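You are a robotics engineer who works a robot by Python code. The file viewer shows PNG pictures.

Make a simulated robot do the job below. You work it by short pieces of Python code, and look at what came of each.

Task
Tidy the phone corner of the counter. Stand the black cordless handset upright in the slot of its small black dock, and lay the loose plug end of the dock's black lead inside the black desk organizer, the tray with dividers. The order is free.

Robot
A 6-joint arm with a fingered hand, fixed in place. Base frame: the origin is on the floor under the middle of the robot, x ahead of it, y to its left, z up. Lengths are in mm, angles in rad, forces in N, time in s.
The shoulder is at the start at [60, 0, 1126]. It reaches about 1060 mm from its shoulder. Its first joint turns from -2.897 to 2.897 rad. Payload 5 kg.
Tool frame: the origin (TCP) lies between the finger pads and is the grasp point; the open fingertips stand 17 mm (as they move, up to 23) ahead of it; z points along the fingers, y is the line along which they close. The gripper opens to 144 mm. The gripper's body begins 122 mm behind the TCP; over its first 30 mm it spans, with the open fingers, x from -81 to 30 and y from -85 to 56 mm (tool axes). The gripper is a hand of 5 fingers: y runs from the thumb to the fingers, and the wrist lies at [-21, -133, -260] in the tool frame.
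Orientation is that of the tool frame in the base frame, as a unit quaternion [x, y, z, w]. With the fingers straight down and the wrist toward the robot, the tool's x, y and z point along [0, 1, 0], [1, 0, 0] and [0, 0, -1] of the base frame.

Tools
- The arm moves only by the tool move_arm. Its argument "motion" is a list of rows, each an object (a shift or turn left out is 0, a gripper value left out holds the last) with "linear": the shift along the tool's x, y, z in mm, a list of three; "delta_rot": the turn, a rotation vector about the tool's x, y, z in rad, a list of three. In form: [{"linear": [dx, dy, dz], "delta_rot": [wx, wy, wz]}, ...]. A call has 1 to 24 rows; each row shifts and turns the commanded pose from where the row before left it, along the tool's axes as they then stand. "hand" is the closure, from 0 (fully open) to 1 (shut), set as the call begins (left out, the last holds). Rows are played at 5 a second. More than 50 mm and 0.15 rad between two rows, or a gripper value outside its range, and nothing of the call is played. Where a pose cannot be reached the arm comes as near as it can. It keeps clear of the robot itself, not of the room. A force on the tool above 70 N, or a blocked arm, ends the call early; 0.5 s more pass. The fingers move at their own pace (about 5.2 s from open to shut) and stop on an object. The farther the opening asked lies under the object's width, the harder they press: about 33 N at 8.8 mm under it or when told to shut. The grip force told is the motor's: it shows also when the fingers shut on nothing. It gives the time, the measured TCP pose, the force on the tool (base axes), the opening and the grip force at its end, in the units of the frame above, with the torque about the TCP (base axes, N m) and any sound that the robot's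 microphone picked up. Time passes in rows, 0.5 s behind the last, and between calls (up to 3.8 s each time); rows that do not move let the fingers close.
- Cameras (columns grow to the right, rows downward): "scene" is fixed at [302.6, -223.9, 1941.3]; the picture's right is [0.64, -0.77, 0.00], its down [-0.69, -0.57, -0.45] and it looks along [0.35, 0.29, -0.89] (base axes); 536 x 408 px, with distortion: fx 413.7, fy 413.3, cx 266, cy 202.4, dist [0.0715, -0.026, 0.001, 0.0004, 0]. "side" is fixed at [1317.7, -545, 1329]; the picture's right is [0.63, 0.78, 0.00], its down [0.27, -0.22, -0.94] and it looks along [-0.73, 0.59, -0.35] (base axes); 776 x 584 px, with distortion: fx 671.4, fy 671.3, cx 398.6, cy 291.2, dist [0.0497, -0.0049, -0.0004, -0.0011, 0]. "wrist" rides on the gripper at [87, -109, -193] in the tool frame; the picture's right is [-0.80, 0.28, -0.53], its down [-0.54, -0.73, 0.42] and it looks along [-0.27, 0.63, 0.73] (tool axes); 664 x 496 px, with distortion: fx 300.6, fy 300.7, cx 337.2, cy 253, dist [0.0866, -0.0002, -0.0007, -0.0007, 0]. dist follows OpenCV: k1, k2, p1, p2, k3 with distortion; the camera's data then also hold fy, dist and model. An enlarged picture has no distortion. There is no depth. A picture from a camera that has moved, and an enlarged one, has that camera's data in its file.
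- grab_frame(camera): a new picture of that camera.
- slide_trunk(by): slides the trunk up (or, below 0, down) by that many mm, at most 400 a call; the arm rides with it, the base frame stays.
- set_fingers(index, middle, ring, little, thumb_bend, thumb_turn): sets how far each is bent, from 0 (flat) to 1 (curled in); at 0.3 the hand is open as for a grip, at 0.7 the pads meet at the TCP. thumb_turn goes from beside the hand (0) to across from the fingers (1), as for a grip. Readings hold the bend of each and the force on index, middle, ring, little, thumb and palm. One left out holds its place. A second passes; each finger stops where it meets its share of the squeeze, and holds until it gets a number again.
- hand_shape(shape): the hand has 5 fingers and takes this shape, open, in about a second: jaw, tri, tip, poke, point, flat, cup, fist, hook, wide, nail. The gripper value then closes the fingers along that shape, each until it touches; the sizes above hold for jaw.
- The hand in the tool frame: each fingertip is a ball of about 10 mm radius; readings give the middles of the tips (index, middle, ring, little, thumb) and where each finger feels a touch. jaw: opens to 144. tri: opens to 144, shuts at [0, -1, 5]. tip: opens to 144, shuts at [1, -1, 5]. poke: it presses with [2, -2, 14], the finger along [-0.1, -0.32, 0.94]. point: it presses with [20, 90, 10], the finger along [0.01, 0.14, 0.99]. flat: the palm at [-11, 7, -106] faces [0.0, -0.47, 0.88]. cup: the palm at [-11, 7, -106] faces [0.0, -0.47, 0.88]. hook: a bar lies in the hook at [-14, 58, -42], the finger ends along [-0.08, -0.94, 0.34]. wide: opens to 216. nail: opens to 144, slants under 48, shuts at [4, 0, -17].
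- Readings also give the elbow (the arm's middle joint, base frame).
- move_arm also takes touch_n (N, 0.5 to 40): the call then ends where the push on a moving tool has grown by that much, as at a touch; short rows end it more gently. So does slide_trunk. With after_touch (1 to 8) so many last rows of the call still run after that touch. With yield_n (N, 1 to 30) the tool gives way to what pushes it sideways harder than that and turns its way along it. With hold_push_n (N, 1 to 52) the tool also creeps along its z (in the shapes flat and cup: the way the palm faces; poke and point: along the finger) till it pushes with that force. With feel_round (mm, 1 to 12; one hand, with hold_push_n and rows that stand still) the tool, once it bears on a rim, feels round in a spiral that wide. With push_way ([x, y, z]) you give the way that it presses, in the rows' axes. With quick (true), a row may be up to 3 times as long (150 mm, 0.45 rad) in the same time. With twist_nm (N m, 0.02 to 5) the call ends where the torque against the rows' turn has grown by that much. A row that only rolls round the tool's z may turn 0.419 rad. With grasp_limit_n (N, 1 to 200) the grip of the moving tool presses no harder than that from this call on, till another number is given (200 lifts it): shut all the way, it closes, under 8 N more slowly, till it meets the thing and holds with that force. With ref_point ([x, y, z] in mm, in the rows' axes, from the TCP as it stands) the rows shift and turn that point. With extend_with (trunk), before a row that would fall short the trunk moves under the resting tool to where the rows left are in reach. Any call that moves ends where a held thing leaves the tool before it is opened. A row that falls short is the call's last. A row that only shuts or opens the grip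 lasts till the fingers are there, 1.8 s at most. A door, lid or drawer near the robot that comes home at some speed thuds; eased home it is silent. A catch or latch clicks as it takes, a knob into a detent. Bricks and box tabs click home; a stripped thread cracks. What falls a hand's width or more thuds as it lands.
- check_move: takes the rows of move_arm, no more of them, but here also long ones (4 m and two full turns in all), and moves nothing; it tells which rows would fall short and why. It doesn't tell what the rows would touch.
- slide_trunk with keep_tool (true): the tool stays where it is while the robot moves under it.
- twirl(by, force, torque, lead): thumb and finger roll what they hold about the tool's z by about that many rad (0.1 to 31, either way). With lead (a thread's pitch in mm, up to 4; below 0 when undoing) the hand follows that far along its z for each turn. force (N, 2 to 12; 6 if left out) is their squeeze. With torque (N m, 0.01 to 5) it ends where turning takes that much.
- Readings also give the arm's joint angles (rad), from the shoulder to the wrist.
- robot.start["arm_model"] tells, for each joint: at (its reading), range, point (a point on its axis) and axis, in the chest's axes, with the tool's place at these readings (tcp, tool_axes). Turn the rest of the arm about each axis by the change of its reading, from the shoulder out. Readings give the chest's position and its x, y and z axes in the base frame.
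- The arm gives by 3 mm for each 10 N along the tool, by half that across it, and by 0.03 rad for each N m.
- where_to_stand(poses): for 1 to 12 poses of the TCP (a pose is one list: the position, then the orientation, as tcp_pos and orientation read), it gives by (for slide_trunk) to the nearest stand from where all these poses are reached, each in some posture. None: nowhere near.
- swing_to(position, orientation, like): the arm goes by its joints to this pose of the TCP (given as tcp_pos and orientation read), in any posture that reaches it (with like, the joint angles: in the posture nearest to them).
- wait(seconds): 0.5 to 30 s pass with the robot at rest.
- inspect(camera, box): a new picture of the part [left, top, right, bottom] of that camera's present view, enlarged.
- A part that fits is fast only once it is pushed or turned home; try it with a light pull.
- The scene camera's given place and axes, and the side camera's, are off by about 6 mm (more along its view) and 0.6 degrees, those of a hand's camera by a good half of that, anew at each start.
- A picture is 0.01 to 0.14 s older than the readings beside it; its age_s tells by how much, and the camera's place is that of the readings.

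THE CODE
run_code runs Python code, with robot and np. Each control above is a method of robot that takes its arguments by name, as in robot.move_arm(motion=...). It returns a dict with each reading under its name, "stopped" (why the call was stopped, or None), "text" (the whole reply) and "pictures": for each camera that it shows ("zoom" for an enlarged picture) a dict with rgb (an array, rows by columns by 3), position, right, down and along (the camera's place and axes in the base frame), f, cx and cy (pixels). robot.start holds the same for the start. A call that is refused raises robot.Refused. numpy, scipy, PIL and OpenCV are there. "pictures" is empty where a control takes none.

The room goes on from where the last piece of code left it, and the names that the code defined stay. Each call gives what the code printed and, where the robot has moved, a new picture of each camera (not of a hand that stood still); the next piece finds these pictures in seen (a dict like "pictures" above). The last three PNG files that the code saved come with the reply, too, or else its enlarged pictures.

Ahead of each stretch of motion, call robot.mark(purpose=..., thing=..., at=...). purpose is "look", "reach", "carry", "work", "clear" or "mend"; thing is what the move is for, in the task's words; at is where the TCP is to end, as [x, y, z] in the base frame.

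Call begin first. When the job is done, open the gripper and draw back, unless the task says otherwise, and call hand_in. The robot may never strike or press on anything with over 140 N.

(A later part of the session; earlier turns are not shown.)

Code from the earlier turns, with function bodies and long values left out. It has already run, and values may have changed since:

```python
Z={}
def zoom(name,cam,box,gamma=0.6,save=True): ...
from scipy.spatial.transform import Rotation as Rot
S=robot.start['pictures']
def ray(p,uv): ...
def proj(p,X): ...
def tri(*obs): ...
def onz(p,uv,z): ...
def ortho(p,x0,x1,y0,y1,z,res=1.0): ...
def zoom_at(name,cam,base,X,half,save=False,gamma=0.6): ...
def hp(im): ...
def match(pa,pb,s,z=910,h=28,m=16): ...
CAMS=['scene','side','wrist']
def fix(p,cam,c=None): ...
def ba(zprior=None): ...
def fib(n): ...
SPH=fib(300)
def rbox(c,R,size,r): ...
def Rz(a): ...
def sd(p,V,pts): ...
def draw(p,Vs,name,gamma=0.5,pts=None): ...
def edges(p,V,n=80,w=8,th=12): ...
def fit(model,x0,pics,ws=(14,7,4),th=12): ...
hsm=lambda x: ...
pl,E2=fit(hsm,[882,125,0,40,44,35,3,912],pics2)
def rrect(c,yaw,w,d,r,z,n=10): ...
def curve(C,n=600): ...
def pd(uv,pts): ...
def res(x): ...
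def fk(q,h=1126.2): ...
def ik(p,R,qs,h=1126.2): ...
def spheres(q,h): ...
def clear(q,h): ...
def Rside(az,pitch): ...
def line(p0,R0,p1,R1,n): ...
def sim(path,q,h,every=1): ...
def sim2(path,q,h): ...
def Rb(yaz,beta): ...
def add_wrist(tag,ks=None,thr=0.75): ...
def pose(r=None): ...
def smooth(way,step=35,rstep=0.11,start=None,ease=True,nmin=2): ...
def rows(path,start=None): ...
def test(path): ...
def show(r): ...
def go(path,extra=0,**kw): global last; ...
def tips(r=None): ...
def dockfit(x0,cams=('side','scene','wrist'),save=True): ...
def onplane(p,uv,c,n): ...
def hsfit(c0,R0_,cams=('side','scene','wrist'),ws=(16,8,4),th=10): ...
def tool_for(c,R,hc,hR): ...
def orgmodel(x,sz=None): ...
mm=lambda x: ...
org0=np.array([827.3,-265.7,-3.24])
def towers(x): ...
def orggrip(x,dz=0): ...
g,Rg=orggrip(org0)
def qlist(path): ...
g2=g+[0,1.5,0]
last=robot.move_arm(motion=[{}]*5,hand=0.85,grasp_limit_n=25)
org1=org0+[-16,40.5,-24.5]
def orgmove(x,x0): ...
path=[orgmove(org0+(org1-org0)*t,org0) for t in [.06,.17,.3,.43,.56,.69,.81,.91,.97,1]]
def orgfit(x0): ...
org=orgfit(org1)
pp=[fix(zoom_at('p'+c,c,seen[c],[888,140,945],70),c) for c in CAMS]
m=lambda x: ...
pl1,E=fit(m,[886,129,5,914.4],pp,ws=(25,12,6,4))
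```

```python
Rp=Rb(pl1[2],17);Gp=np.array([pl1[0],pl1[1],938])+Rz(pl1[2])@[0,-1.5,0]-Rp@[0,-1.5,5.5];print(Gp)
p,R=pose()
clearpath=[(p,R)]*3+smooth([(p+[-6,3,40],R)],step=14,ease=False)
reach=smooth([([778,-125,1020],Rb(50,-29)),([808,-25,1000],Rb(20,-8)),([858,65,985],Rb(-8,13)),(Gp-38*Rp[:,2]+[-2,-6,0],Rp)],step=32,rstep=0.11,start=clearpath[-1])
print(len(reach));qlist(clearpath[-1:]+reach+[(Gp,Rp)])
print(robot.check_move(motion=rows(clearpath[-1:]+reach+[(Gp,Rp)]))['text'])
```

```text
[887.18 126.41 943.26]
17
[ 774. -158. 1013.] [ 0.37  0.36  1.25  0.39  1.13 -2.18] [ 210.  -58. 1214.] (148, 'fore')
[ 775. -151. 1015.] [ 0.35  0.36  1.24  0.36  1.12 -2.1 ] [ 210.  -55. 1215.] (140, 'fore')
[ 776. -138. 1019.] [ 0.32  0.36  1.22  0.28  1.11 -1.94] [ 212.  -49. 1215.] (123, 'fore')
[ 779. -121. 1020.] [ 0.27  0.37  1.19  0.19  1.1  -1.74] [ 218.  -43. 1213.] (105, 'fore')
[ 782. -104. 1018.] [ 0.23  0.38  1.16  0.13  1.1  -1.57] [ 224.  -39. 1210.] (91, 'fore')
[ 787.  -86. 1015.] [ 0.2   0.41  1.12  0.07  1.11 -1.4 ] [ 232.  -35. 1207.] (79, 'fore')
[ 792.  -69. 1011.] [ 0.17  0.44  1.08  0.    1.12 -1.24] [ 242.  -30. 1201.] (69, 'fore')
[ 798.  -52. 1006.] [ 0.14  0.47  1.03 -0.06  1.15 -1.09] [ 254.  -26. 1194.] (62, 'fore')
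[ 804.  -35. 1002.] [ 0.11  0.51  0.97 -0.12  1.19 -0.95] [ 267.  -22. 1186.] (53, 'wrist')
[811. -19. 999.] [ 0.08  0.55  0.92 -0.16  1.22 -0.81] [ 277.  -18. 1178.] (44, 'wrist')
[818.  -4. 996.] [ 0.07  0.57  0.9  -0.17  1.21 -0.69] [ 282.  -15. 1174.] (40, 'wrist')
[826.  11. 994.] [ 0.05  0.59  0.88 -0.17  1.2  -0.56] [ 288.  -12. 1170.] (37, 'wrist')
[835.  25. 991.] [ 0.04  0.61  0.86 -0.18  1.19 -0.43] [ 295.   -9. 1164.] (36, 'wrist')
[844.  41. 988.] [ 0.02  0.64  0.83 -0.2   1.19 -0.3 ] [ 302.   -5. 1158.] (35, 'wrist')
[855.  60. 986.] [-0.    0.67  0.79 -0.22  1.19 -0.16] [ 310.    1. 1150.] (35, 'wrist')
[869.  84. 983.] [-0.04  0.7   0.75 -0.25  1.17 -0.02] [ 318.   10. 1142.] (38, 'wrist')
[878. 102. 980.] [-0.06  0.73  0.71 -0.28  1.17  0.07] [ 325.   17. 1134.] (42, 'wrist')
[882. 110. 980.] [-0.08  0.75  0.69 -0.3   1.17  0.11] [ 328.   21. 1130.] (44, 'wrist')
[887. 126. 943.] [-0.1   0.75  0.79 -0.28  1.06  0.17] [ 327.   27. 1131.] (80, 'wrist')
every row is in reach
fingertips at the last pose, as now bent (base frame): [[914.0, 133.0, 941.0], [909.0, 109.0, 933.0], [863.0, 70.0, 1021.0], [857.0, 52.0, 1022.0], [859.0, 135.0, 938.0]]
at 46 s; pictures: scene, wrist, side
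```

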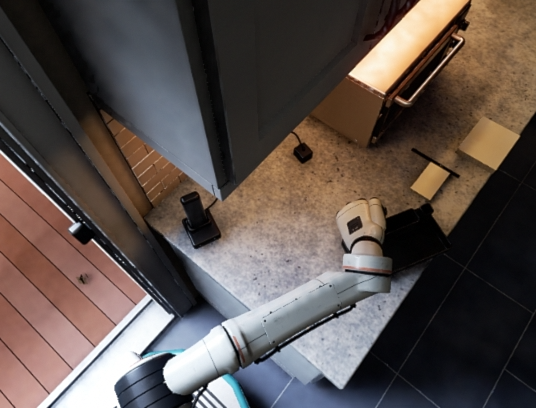

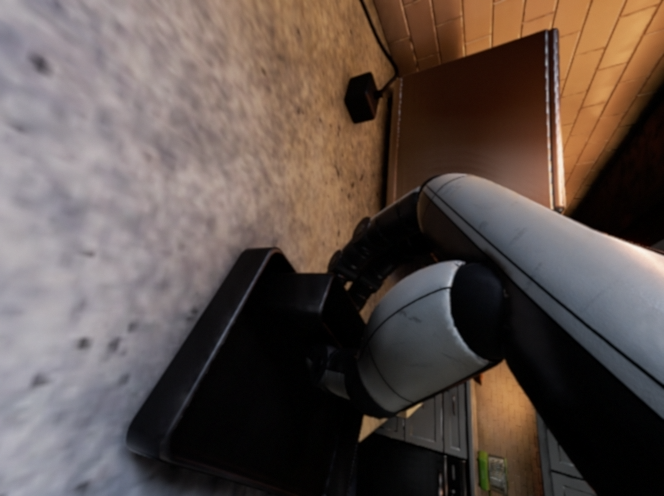

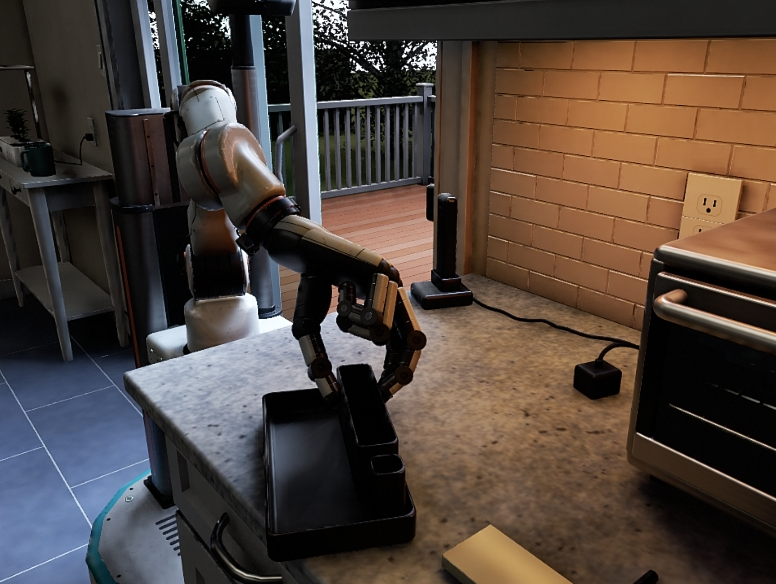

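```python
robot.mark(purpose='clear',thing='desk organizer',at=[float(v) for v in clearpath[-1][0]])
go(clearpath,hand=0.56)
robot.mark(purpose='reach',thing='plug',at=[float(v) for v in Gp])
reach=smooth([([778,-125,1020],Rb(50,-29)),([808,-25,993],Rb(20,-8)),([858,65,980],Rb(-8,13)),(Gp-33*Rp[:,2]+[-2,-6,0],Rp)],step=32,rstep=0.11)
go(reach,hand=0.55)
org=orgfit(org)
p=fix(zoom_at('tw','wrist',robot.grab_frame(camera='wrist')['pictures']['wrist'],[886,130,950],85),'wrist');draw(p,[m(pl1)]+[t+10*SPH for t in tips()[[0,1,4]]],'c');
```

```text
stopped None
time_s 48.4
tcp_pos [773.7, -157.8, 1011.3]
orientation [0.244, 0.921, -0.079, 0.293]
force [0.0, 0.5, -0.5]
torque [-0.01, 0.04, 0.0]
gripper_width 63.7
grip_force 0.1
finger forces [0.1, 0.0, 0.0, 0.0, 0.0, 0.0]
fingertips [[11.9, 41.8, 6.2], [-12.8, 40.8, 6.2], [-35.2, -9.5, -78.0], [-52.3, -11.7, -88.1], [-0.7, -43.3, 4.4]]
joint angles [0.372, 0.351, 0.0, 1.258, 0.389, 1.129, -2.183]
chest position [0.3, -0.8, 896.9]
  + joints allow a turn about the tool's z of [0.873, -0.873]
stopped None
time_s 52.3
tcp_pos [881.9, 112.9, 977.0]
orientation [0.784, 0.601, 0.12, -0.092]
force [-0.2, -0.2, -0.1]
torque [0.02, 0.02, 0.03]
gripper_width 64.4
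grip_force 0.0
finger forces [0.0, 0.0, 0.0, 0.1, 0.0, 0.0]
fingertips [[11.9, 42.4, 6.4], [-13.0, 42.2, 6.9], [-35.2, -9.5, -78.0], [-52.3, -11.7, -88.1], [0.7, -44.0, 4.5]]
joint angles [-0.079, 0.733, 0.0, 0.719, -0.286, 1.157, 0.12]
chest position [1.4, 0.5, 896.5]
  + joints allow a turn about the tool's z of [0.349, -0.873]
[ 815.12 -222.49  -29.89] med 0.6126486161096505 100
moved 44.89526649190481 [-12.18  43.21 -26.65]
at 52 s; pictures: scene, wrist, side, a.png, b.png, c.png
```

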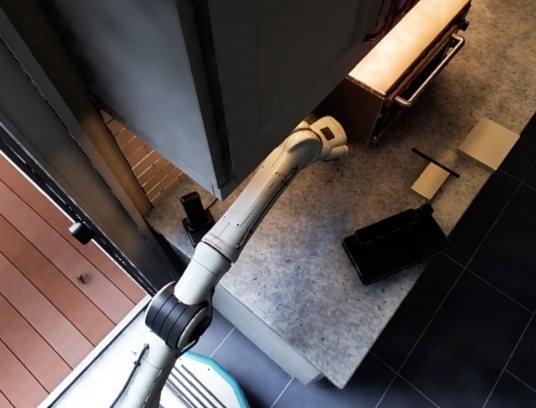

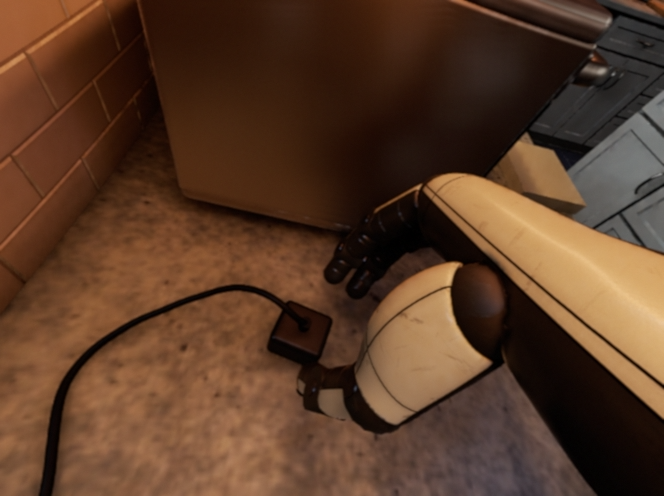

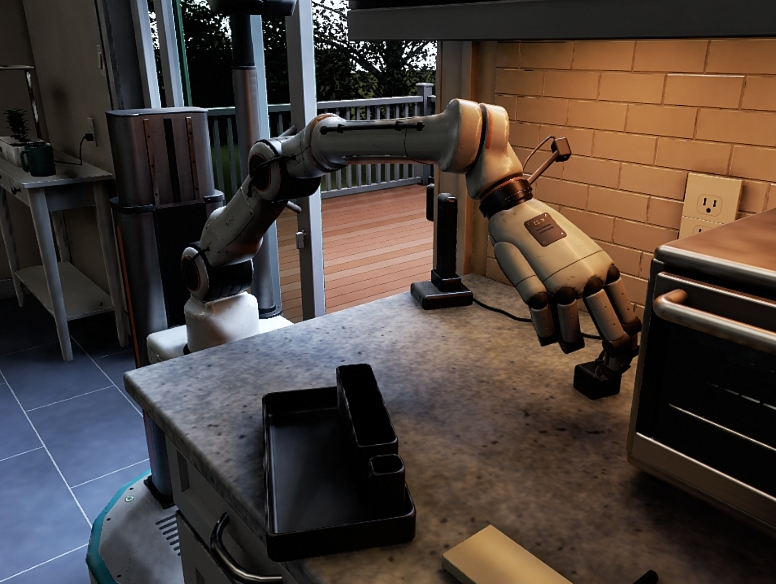

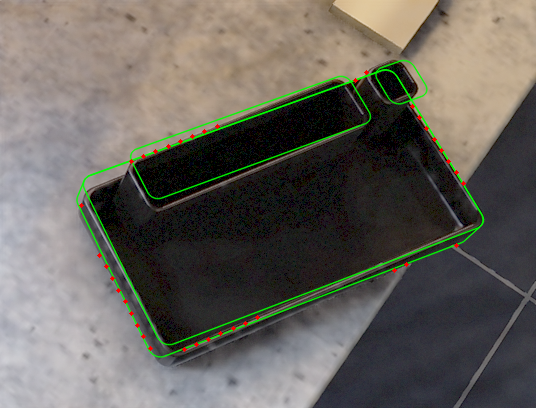

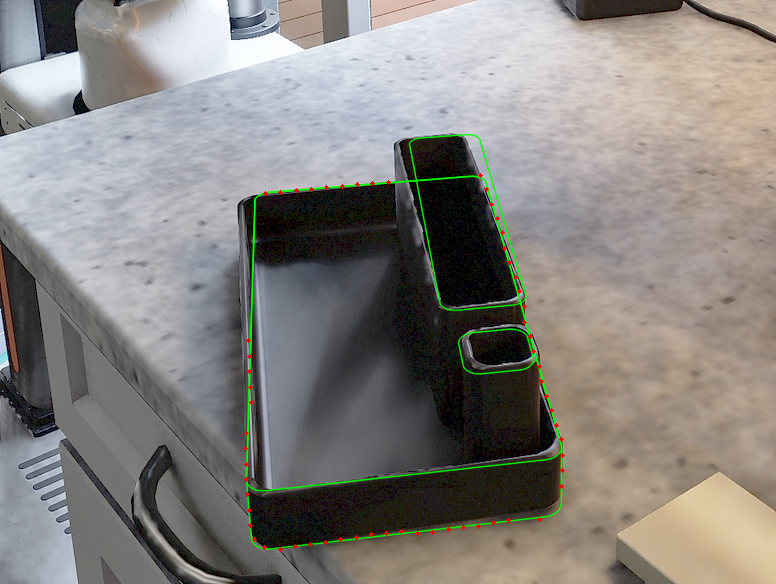

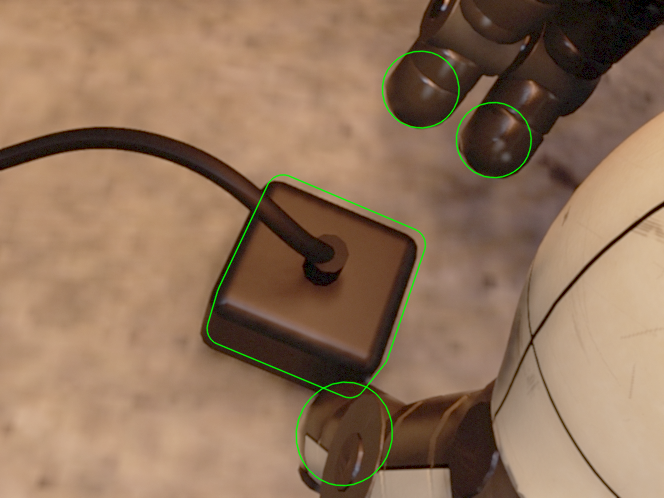

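```python
oS,oC=fix(Z['oside'],'side'),fix(Z['oscene'],'scene')
A=[tri((oS,a),(oC,b))[0] for a,b in [((397,142),(156,209)),((464,135),(131,164)),((520,301),(345,80)),((443,308),(365,119))]]
B=[tri((fix(Z['org_side'],'side'),a),(fix(Z['org_scene'],'scene'),b))[0] for a,b in [((283,69),(181,254)),((358,46),(139,222)),((582,219),(269,69)),((498,255),(310,97))]]
A,B=np.array(A),np.array(B);print(A,B)
def opose(A):
    d=(A[2]+A[3]-A[0]-A[1]);y=np.degrees(np.arctan2(d[1],d[0]));return np.r_[(A.mean(0)-Rz(y)@[-14.3,39.3,0])[:2],y]
print(opose(A),opose(B),opose(A)-opose(B),np.linalg.norm((opose(A)-opose(B))[:2]))
org=opose(A)
draw(oC,towers(org),'a',0.45);draw(oS,towers(org),'b',0.45)
m2=lambda x:hsm([x[0],x[1],x[2],pl[3],pl[4],pl[5],pl[6],914.4])
pl2,E=fit(m2,pl1[:3],[p],ws=(14,6,3));draw(p,[m2(pl2)],'c',pts=E[0]);
```

```text
[[ 737.51 -161.29  982.7 ]
 [ 754.27 -129.54  982.98]
 [ 900.42 -208.4   983.45]
 [ 882.75 -235.47  982.78]] [[ 731.6  -238.72  982.86]
 [ 733.01 -203.29  982.36]
 [ 896.69 -212.4   983.11]
 [ 895.7  -247.89  983.08]]
[ 813.12 -225.12  -27.71] [ 826.34 -265.61   -3.19] [-13.22  40.49 -24.52] 42.591919936324445
[884.9  131.48 -15.21] med 0.1273006730890191 65
at 52 s; pictures: a.png, b.png, c.png
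```

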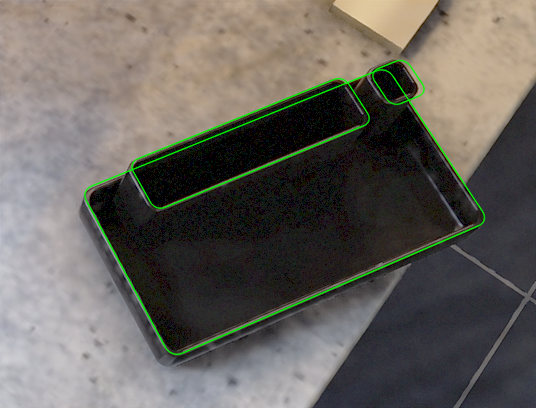

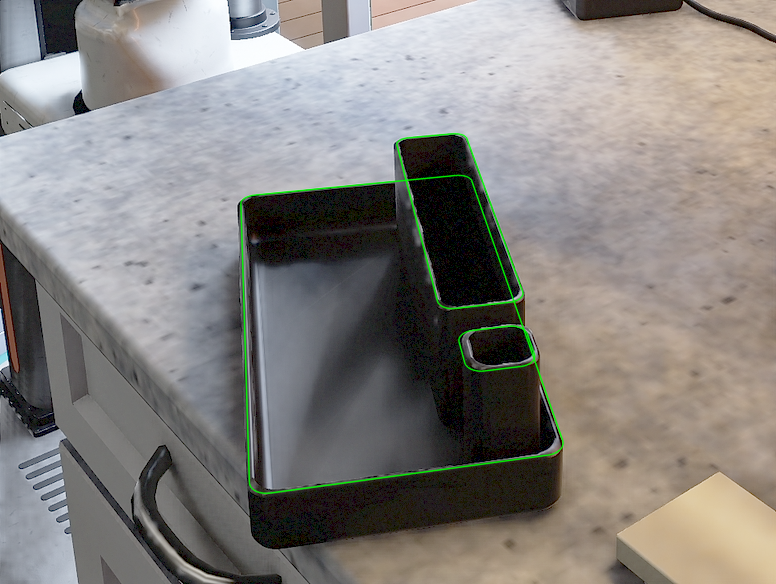

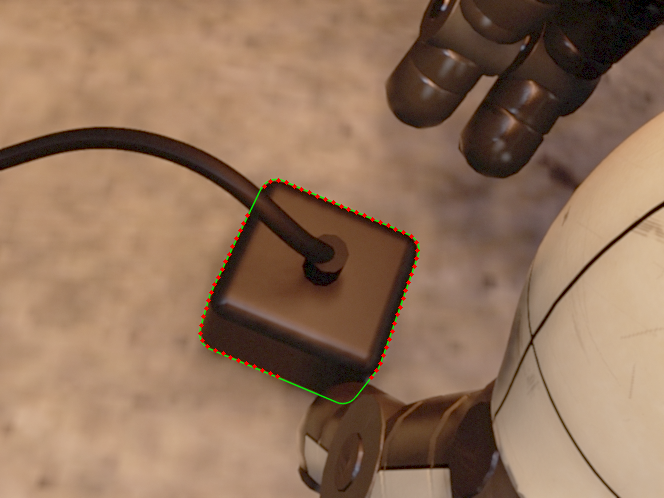

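```python
Gp=np.array([885.3,131.2,938])+Rz(pl2[2])@[0,-1.5,0]-Rp@[0,-1,5.5]
go(smooth([(Gp,Rp)],step=12),hand=0.62)
last=robot.move_arm(motion=[{}]*5,hand=0.85,grasp_limit_n=16);show(last);print(tips())
def plugfit(c0,R0_,cams=('side','wrist'),ws=(14,7,4),th=8):
    pics=[fix(zoom_at('h'+c,c,robot.grab_frame(camera=c)['pictures'][c],c0,75),c) for c in cams]
    mm=lambda x:rbox(x[:3],Rot.from_rotvec(np.radians(x[3:])).as_matrix()@R0_,pl[3:6],pl[6])
    x,E=fit(mm,[*c0,0,0,0],pics,ws=ws,th=th)
    for p,e,n in zip(pics,E,'abc'): draw(p,[mm(x)],n,pts=e)
    return x[:3],Rot.from_rotvec(np.radians(x[3:])).as_matrix()@R0_
pc,pR=plugfit(np.array([885.3,131.2,931.3]),Rz(pl2[2]))
```

```text
stopped None
time_s 53.8
tcp_pos [886.5, 127.0, 943.3]
orientation [0.784, 0.603, 0.118, -0.089]
force [0.2, -0.4, 1.1]
torque [0.01, 0.01, -0.02]
gripper_width 56.5
grip_force 0.1
finger forces [0.0, 0.0, 0.0, 0.0, 0.0, 0.1]
fingertips [[12.1, 38.0, 4.1], [-13.4, 38.4, 5.2], [-35.2, -9.5, -78.0], [-52.3, -11.7, -88.1], [1.0, -38.5, 4.0]]
joint angles [-0.101, 0.73, 0.0, 0.81, -0.276, 1.051, 0.178]
chest position [1.4, 0.6, 896.5]
  + joints allow a turn about the tool's z of [0.349, -0.873]
stopped None
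time_s 55.8
tcp_pos [886.6, 126.9, 943.5]
orientation [0.785, 0.602, 0.118, -0.089]
force [0.7, 0.2, -0.3]
torque [0.01, -0.05, 0.03]
gripper_width 37.0
grip_force 16.0
finger forces [7.2, 6.9, 0.1, 0.0, 13.8, 0.0]
fingertips [[13.0, 26.8, 5.7], [-13.2, 27.0, 4.8], [-34.8, -7.3, -91.6], [-52.5, -8.2, -100.1], [0.3, -29.0, 4.1]]
joint angles [-0.101, 0.728, 0.0, 0.81, -0.276, 1.051, 0.178]
chest position [1.4, 0.6, 896.5]
  + mean force [0.08, -0.14, 0.2]
  + touch [[12.6, 20.4, 5.9], [-12.9, 18.6, 5.0], None, None, [-0.6, -20.2, 4.2]]
  + joints allow a turn about the tool's z of [0.349, -0.873]
[[ 916.15  133.55  941.91]
 [ 909.78  109.05  935.11]
 [ 863.78   70.85 1020.91]
 [ 857.86   52.34 1023.86]
 [ 858.99  135.86  939.6 ]]
[885.32 130.13 930.14   0.76  -0.84  -0.43] med 0.06742661186231536 47
at 56 s; pictures: scene, wrist, side, a.png, b.png
```

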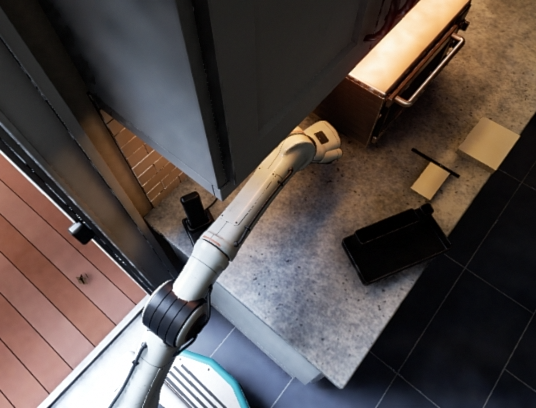

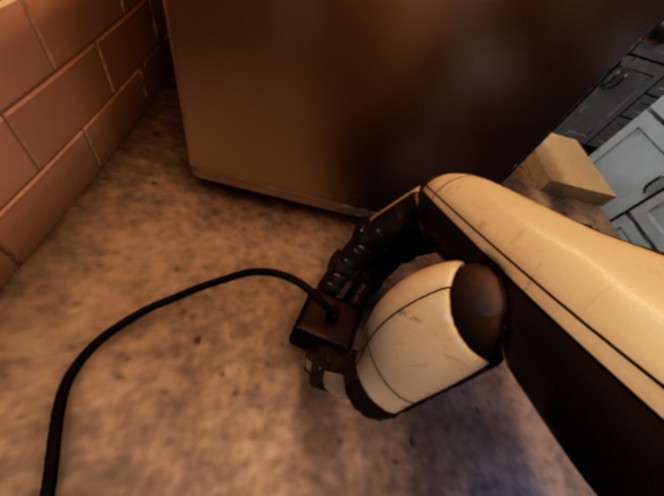

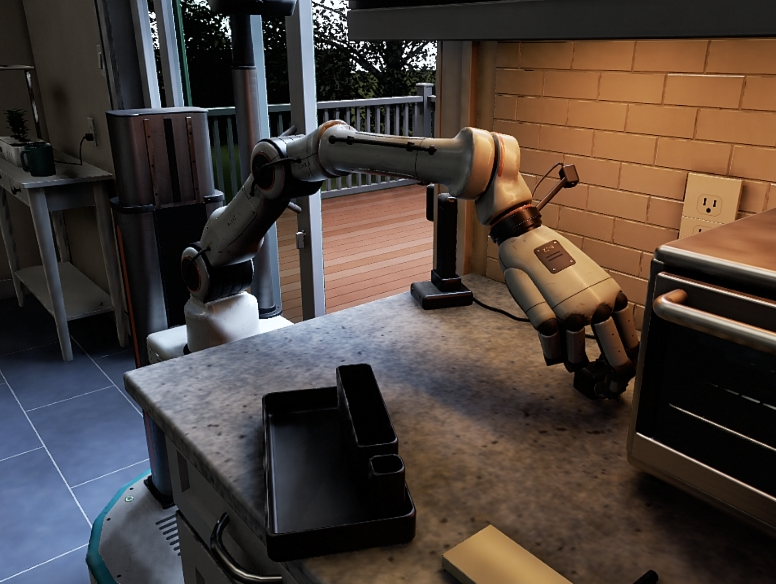

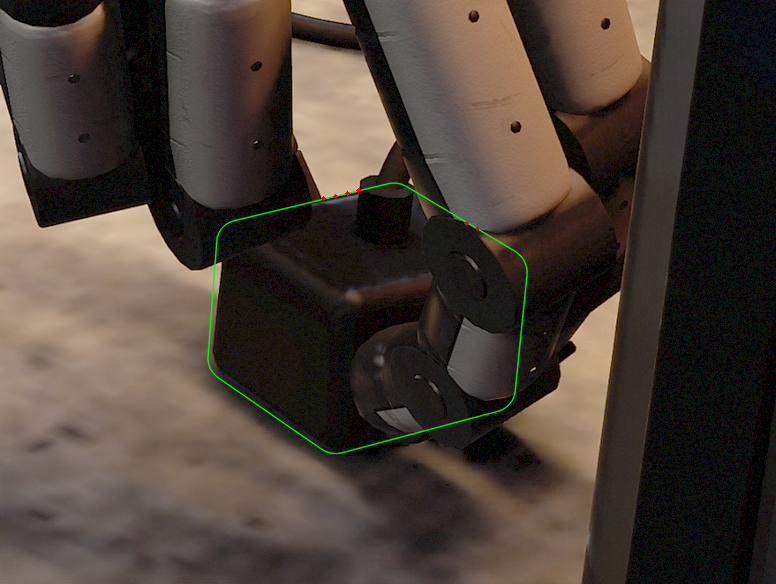

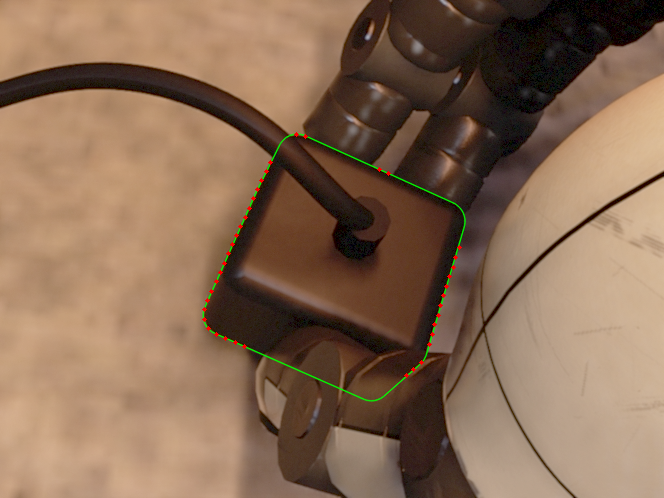

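```python
pc=np.array([885.5,130.5,931.3]);pR=Rz(-15.4)
p_,R_=pose();pc_t=R_.T@(pc-p_);pR_t=R_.T@pR
def plugtool(c,R):
    Rt=R@pR_t.T;return np.array(c)-Rt@pc_t,Rt
def plugnow():
    p,R=pose();return p+R@pc_t,R@pR_t
def tray(x,y,z): return np.r_[org[:2],0]+Rz(org[2])@[x,y,z]
path=smooth([plugtool([880,120,950],pR),plugtool([830,55,972],Rz(-16)),plugtool([750,-50,995],Rz(-19)),plugtool([722,-140,1003],Rz(-22))],step=26)
test(path)
robot.mark(purpose='carry',thing='plug',at=[float(v) for v in plugtool(tray(-72,-7,935),Rz(org[2]))[0]])
go(path)
zoom('a','scene',[170,150,420,300],gamma=0.6);zoom('b','side',[250,180,600,440],gamma=0.6);
```

```text
start [-0.09  0.73  0.78 -0.28  1.08  0.16] end [ 0.35  0.25  1.35  0.    1.04 -0.26] min|q6| 0.99 maxq7 0.26 maxq4 1.36 minq4 0.78 dq 0.10 err 0.0 {'cab': (45, 'wrist'), 'wall': (221, 'elbow'), 'counter': (91, 'kn'), 'oven': (55, 'kn'), 'tiles': (127, 'cam')}
15 rows, max 27.6950457247276 0.014233496660671412
every row is in reach
fingertips at the last pose, as now bent (base frame): [[753.0, -141.0, 1014.0], [744.0, -164.0, 1007.0], [693.0, -197.0, 1093.0], [687.0, -214.0, 1096.0], [696.0, -132.0, 1012.0]]
stopped None
time_s 59.3
tcp_pos [722.9, -144.4, 1015.7]
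orientation [0.818, 0.557, 0.12, -0.084]
force [0.0, -0.2, -0.5]
torque [-0.03, 0.0, -0.01]
gripper_width 36.5
grip_force 16.4
finger forces [6.7, 6.5, 0.0, 0.1, 13.4, 0.0]
fingertips [[13.0, 26.8, 5.7], [-11.9, 27.7, 4.6], [-35.8, -5.4, -93.3], [-52.9, -7.4, -100.0], [0.3, -29.0, 4.1]]
joint angles [0.354, 0.248, 0.0, 1.346, 0.002, 1.052, -0.264]
chest position [0.2, 0.7, 896.7]
  + touch [[13.1, 19.9, 6.2], [-11.4, 18.4, 5.1], None, None, [-0.1, -19.3, 3.8]]
  + joints allow a turn about the tool's z of [1.396, -1.396]
a (408, 536, 3) {'position': array([ 302.6, -223.9, 1941.3]), 'right': array([ 0.64, -0.77,  0.  ]), 'down': array([-0.69, -0.57, -0.45]), 'along': array([ 0.35,  0.29, -0.89]), 'f': 893.7, 'cx': 206.5, 'cy': 155.7, 'age_s': 0.1}
b (584, 776, 3) {'position': array([1317.7, -545. , 1329. ]), 'right': array([0.63, 0.78, 0.  ]), 'down': array([ 0.27, -0.22, -0.94]), 'along': array([-0.73,  0.59, -0.35]), 'f': 1493.6, 'cx': 329.5, 'cy': 250.0, 'age_s': 0.091}
at 59 s; pictures: scene, wrist, side, a.png, b.png
```

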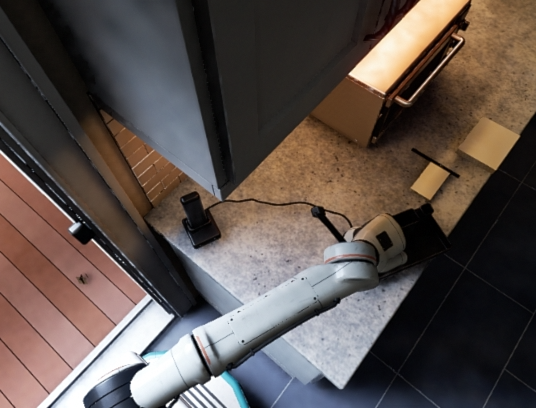

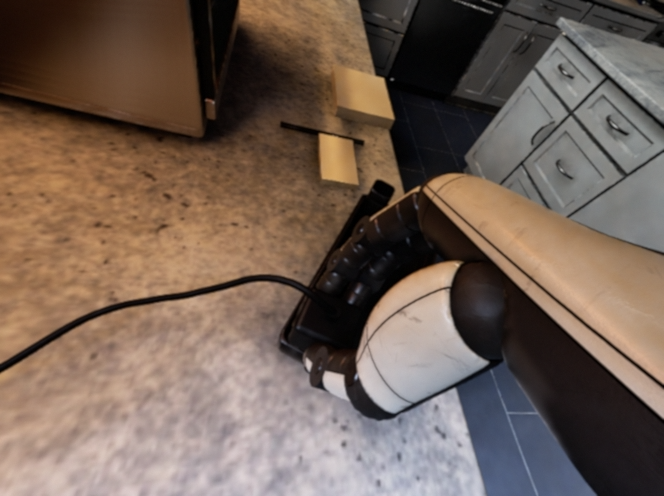

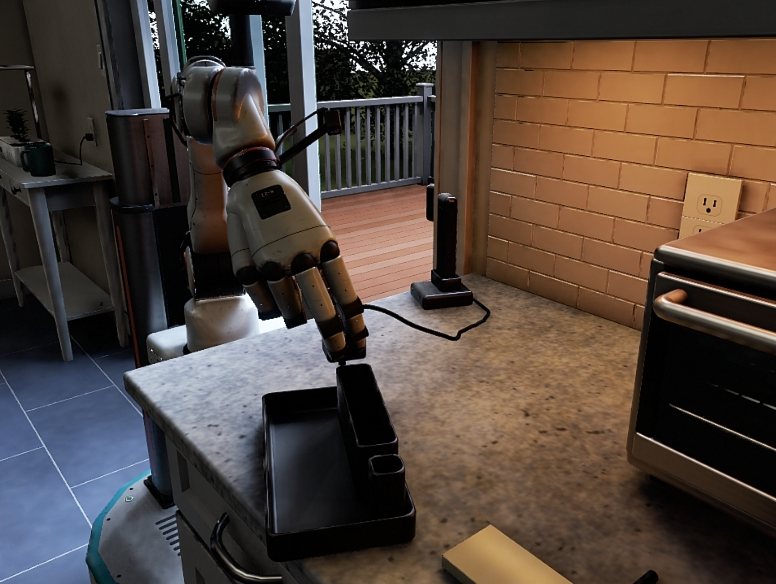

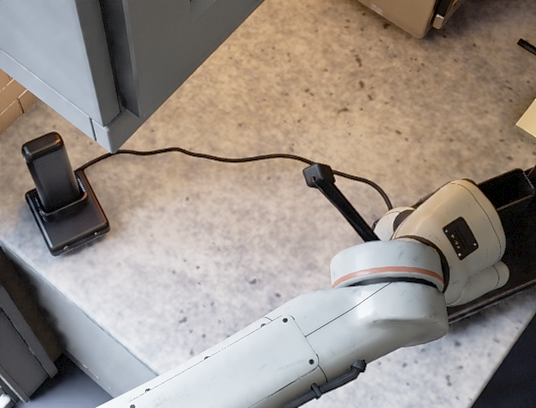

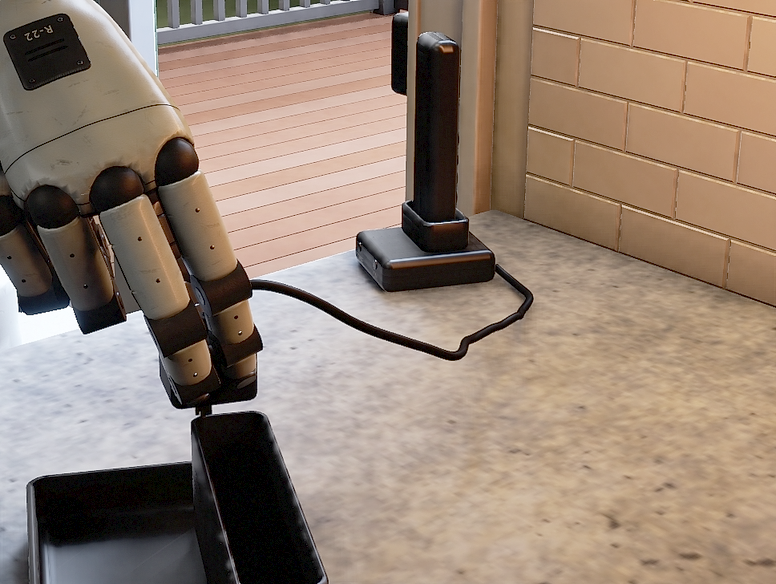

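```python
c,R=plugnow()
p=fix(zoom_at('t','side',S['side'],c,60),'side');draw(p,[rbox(c,R,pl[3:6],pl[6])],'a',0.5)
p=fix(zoom_at('t2','wrist',seen['wrist'],c,110),'wrist');draw(p,[rbox(c,R,pl[3:6],pl[6])]+towers(org),'b',0.45);
```

```text
at 59 s; pictures: a.png, b.png
```

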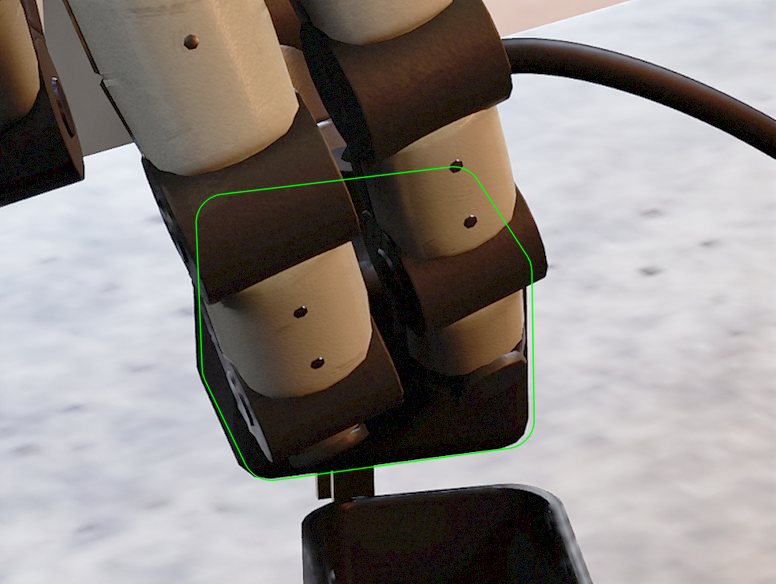

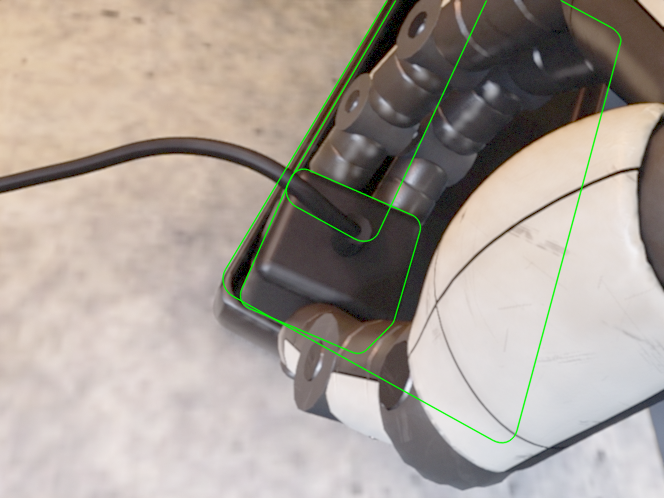

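```python
Rt=Rz(org[2])
path=smooth([plugtool(tray(-114,0,1002),Rz(-25)),plugtool(tray(-100,-10,988),Rz(-27)),plugtool(tray(-86,-9,966),Rt)],step=14)
go(path,touch_n=4)
c,R=plugnow();print(c,Rz(-org[2])@(c-np.r_[org[:2],0]))
zoom('b','side',[250,180,600,440],gamma=0.6)
p=fix(zoom_at('t','side',S['side'],c,90),'side');draw(p,[rbox(c,R,pl[3:6],pl[6])],'a',0.5)
p=fix(zoom_at('t2','wrist',robot.grab_frame(camera='wrist')['pictures']['wrist'],c,110),'wrist');draw(p,[rbox(c,R,pl[3:6],pl[6])]+towers(org),'c',0.45);
```

```text
stopped None
time_s 63.2
tcp_pos [731.9, -196.2, 977.7]
orientation [0.845, 0.515, 0.127, -0.072]
force [0.4, 0.7, -0.5]
torque [-0.03, 0.01, 0.01]
gripper_width 36.1
grip_force 16.2
finger forces [7.0, 6.4, 0.0, 0.0, 13.7, 0.0]
fingertips [[11.0, 26.8, 4.8], [-11.6, 25.3, 4.8], [-35.8, -5.4, -93.3], [-52.9, -7.4, -100.0], [0.9, -29.0, 3.8]]
joint angles [0.408, 0.295, 0.0, 1.379, 0.019, 0.93, -0.197]
chest position [0.2, 0.6, 896.7]
  + touch [[12.6, 19.3, 4.4], [-12.2, 18.5, 4.9], None, None, [-0.4, -20.5, 4.3]]
  + joints allow a turn about the tool's z of [1.396, -1.396]
[ 731.64 -192.53  965.47] [-87.29  -9.03 965.47]
b (584, 776, 3) {'position': array([1317.7, -545. , 1329. ]), 'right': array([0.63, 0.78, 0.  ]), 'down': array([ 0.27, -0.22, -0.94]), 'along': array([-0.73,  0.59, -0.35]), 'f': 1493.6, 'cx': 329.5, 'cy': 250.0, 'age_s': 0.086}
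at 63 s; pictures: scene, wrist, side, b.png, a.png, c.png
```

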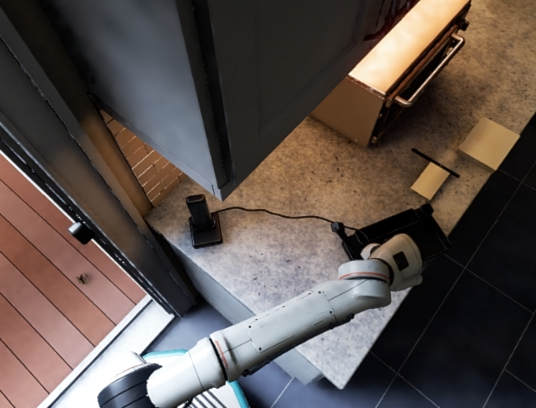

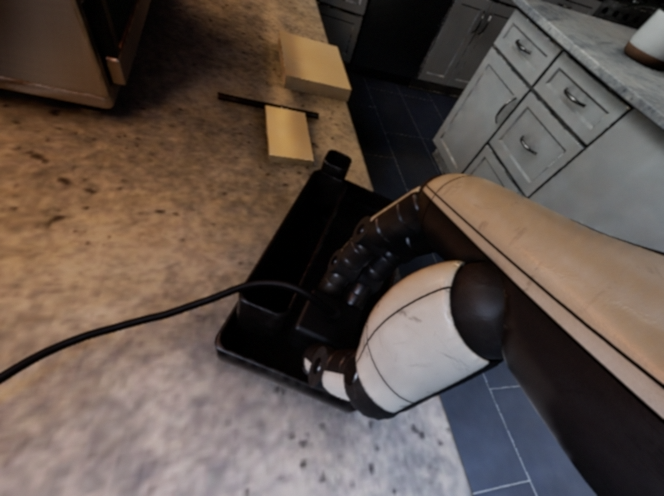

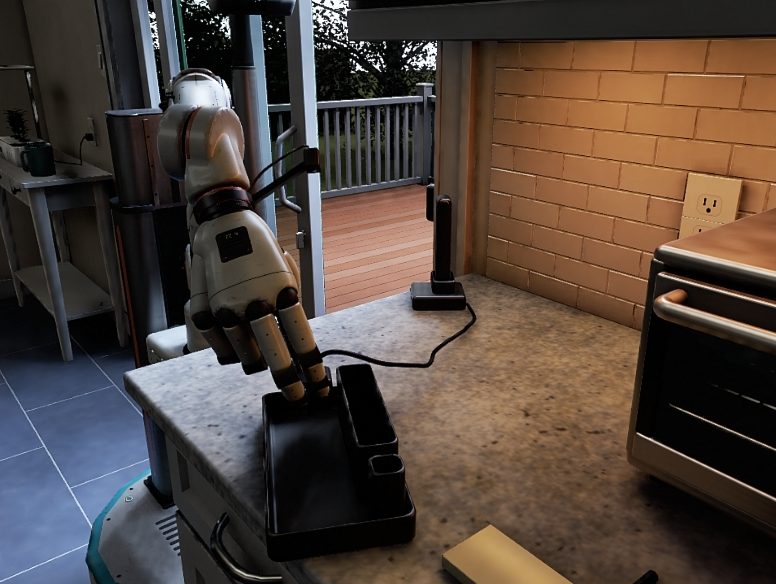

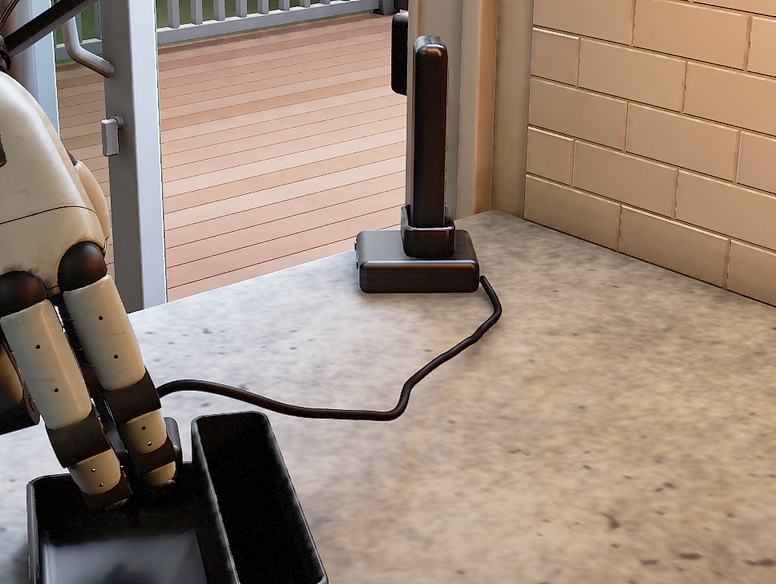

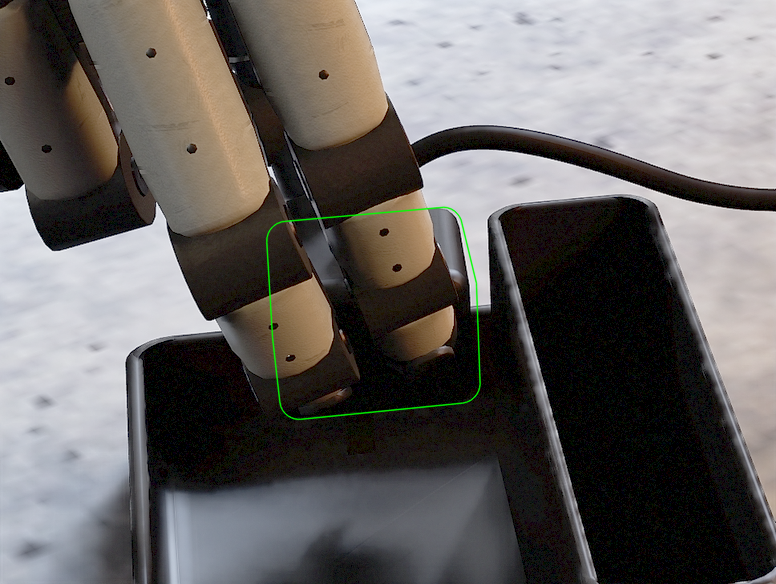

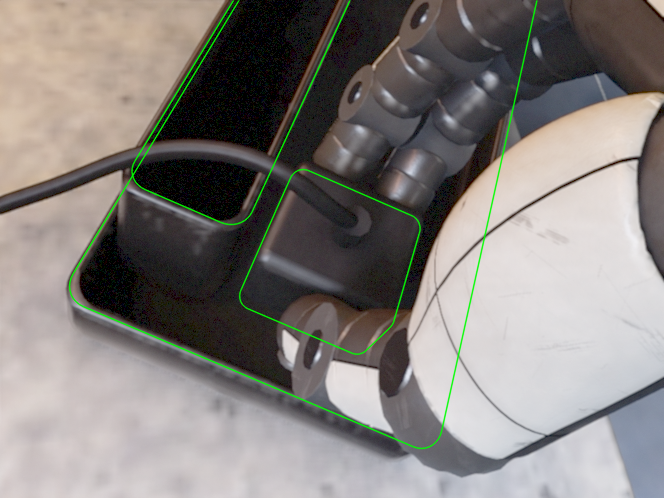

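```python
x,cc=dockfit([532,186,-40],cams=('side','scene'));dk2=x;print(x,np.linalg.norm(x[:2]-[511,234]))
zoom('c','scene',[170,150,420,300],gamma=0.6);
```

```text
[531.04 183.22 -38.34 913.25] med 0.15055476167753873 110
[531.04 183.22 -38.34 913.25] 54.58967259234248
c (408, 536, 3) {'position': array([ 302.6, -223.9, 1941.3]), 'right': array([ 0.64, -0.77,  0.  ]), 'down': array([-0.69, -0.57, -0.45]), 'along': array([ 0.35,  0.29, -0.89]), 'f': 893.7, 'cx': 206.5, 'cy': 155.7, 'age_s': 0.095}
at 63 s; pictures: a.png, b.png, c.png
```

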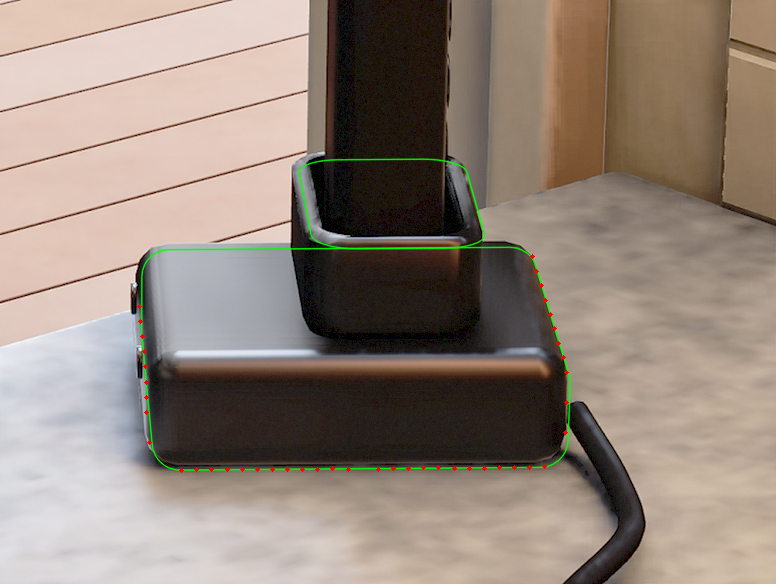

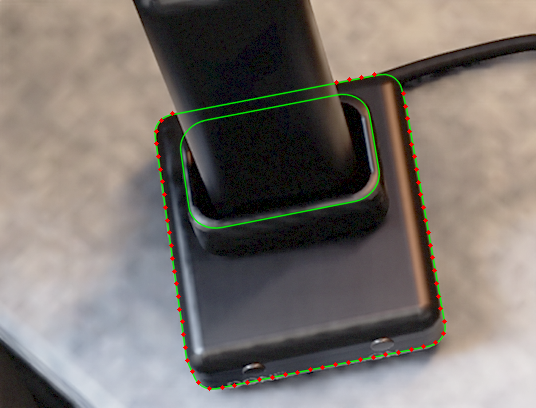

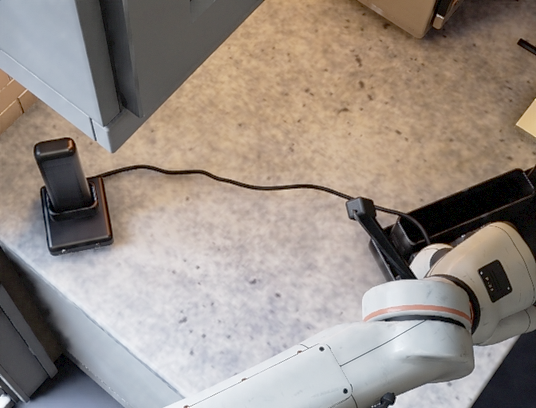

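```python
r=robot.wait(seconds=2);show(r);last=r
LS=fix(zoom('a','side',[300,270,500,420],gamma=0.7),'side');LC=fix(zoom('b','scene',[200,160,390,300],gamma=0.7),'scene');LW=fix(zoom('c','wrist',[0,200,360,470],gamma=0.7),'wrist')
```

```text
stopped None
time_s 65.2
tcp_pos [732.0, -196.3, 977.6]
orientation [0.845, 0.515, 0.127, -0.072]
force [-0.3, 0.5, -0.3]
torque [-0.02, 0.0, 0.01]
gripper_width 36.1
grip_force 16.3
finger forces [6.2, 7.5, 0.0, 0.0, 14.0, 0.1]
fingertips [[11.0, 26.8, 4.8], [-11.6, 25.3, 4.8], [-35.8, -5.4, -93.3], [-52.9, -7.4, -100.0], [0.1, -29.0, 4.2]]
joint angles [0.407, 0.295, 0.0, 1.379, 0.019, 0.93, -0.197]
chest position [0.2, 0.6, 896.7]
  + mean force [-0.03, 0.09, -0.59]
  + touch [[11.6, 18.8, 4.8], [-12.3, 18.9, 4.8], None, None, [-0.5, -21.1, 3.9]]
a (584, 776, 3) {'position': array([1317.7, -545. , 1329. ]), 'right': array([0.63, 0.78, 0.  ]), 'down': array([ 0.27, -0.22, -0.94]), 'along': array([-0.73,  0.59, -0.35]), 'f': 2607.9, 'cx': 382.2, 'cy': 83.0, 'age_s': 0.089}
b (408, 536, 3) {'position': array([ 302.6, -223.9, 1941.3]), 'right': array([ 0.64, -0.77,  0.  ]), 'down': array([-0.69, -0.57, -0.45]), 'along': array([ 0.35,  0.29, -0.89]), 'f': 1172.8, 'cx': 186.7, 'cy': 126.4, 'age_s': 0.098}
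c (498, 664, 3) {'position': array([ 646.8, -121.4, 1187.7]), 'right': array([-0.17, -0.94,  0.28]), 'down': array([-0.82, -0.02, -0.57]), 'along': array([ 0.54, -0.33, -0.77]), 'f': 573.0, 'cx': 603.6, 'cy': 100.5, 'age_s': 0.09}
at 65 s; pictures: scene, wrist, side, a.png, b.png, c.png
```

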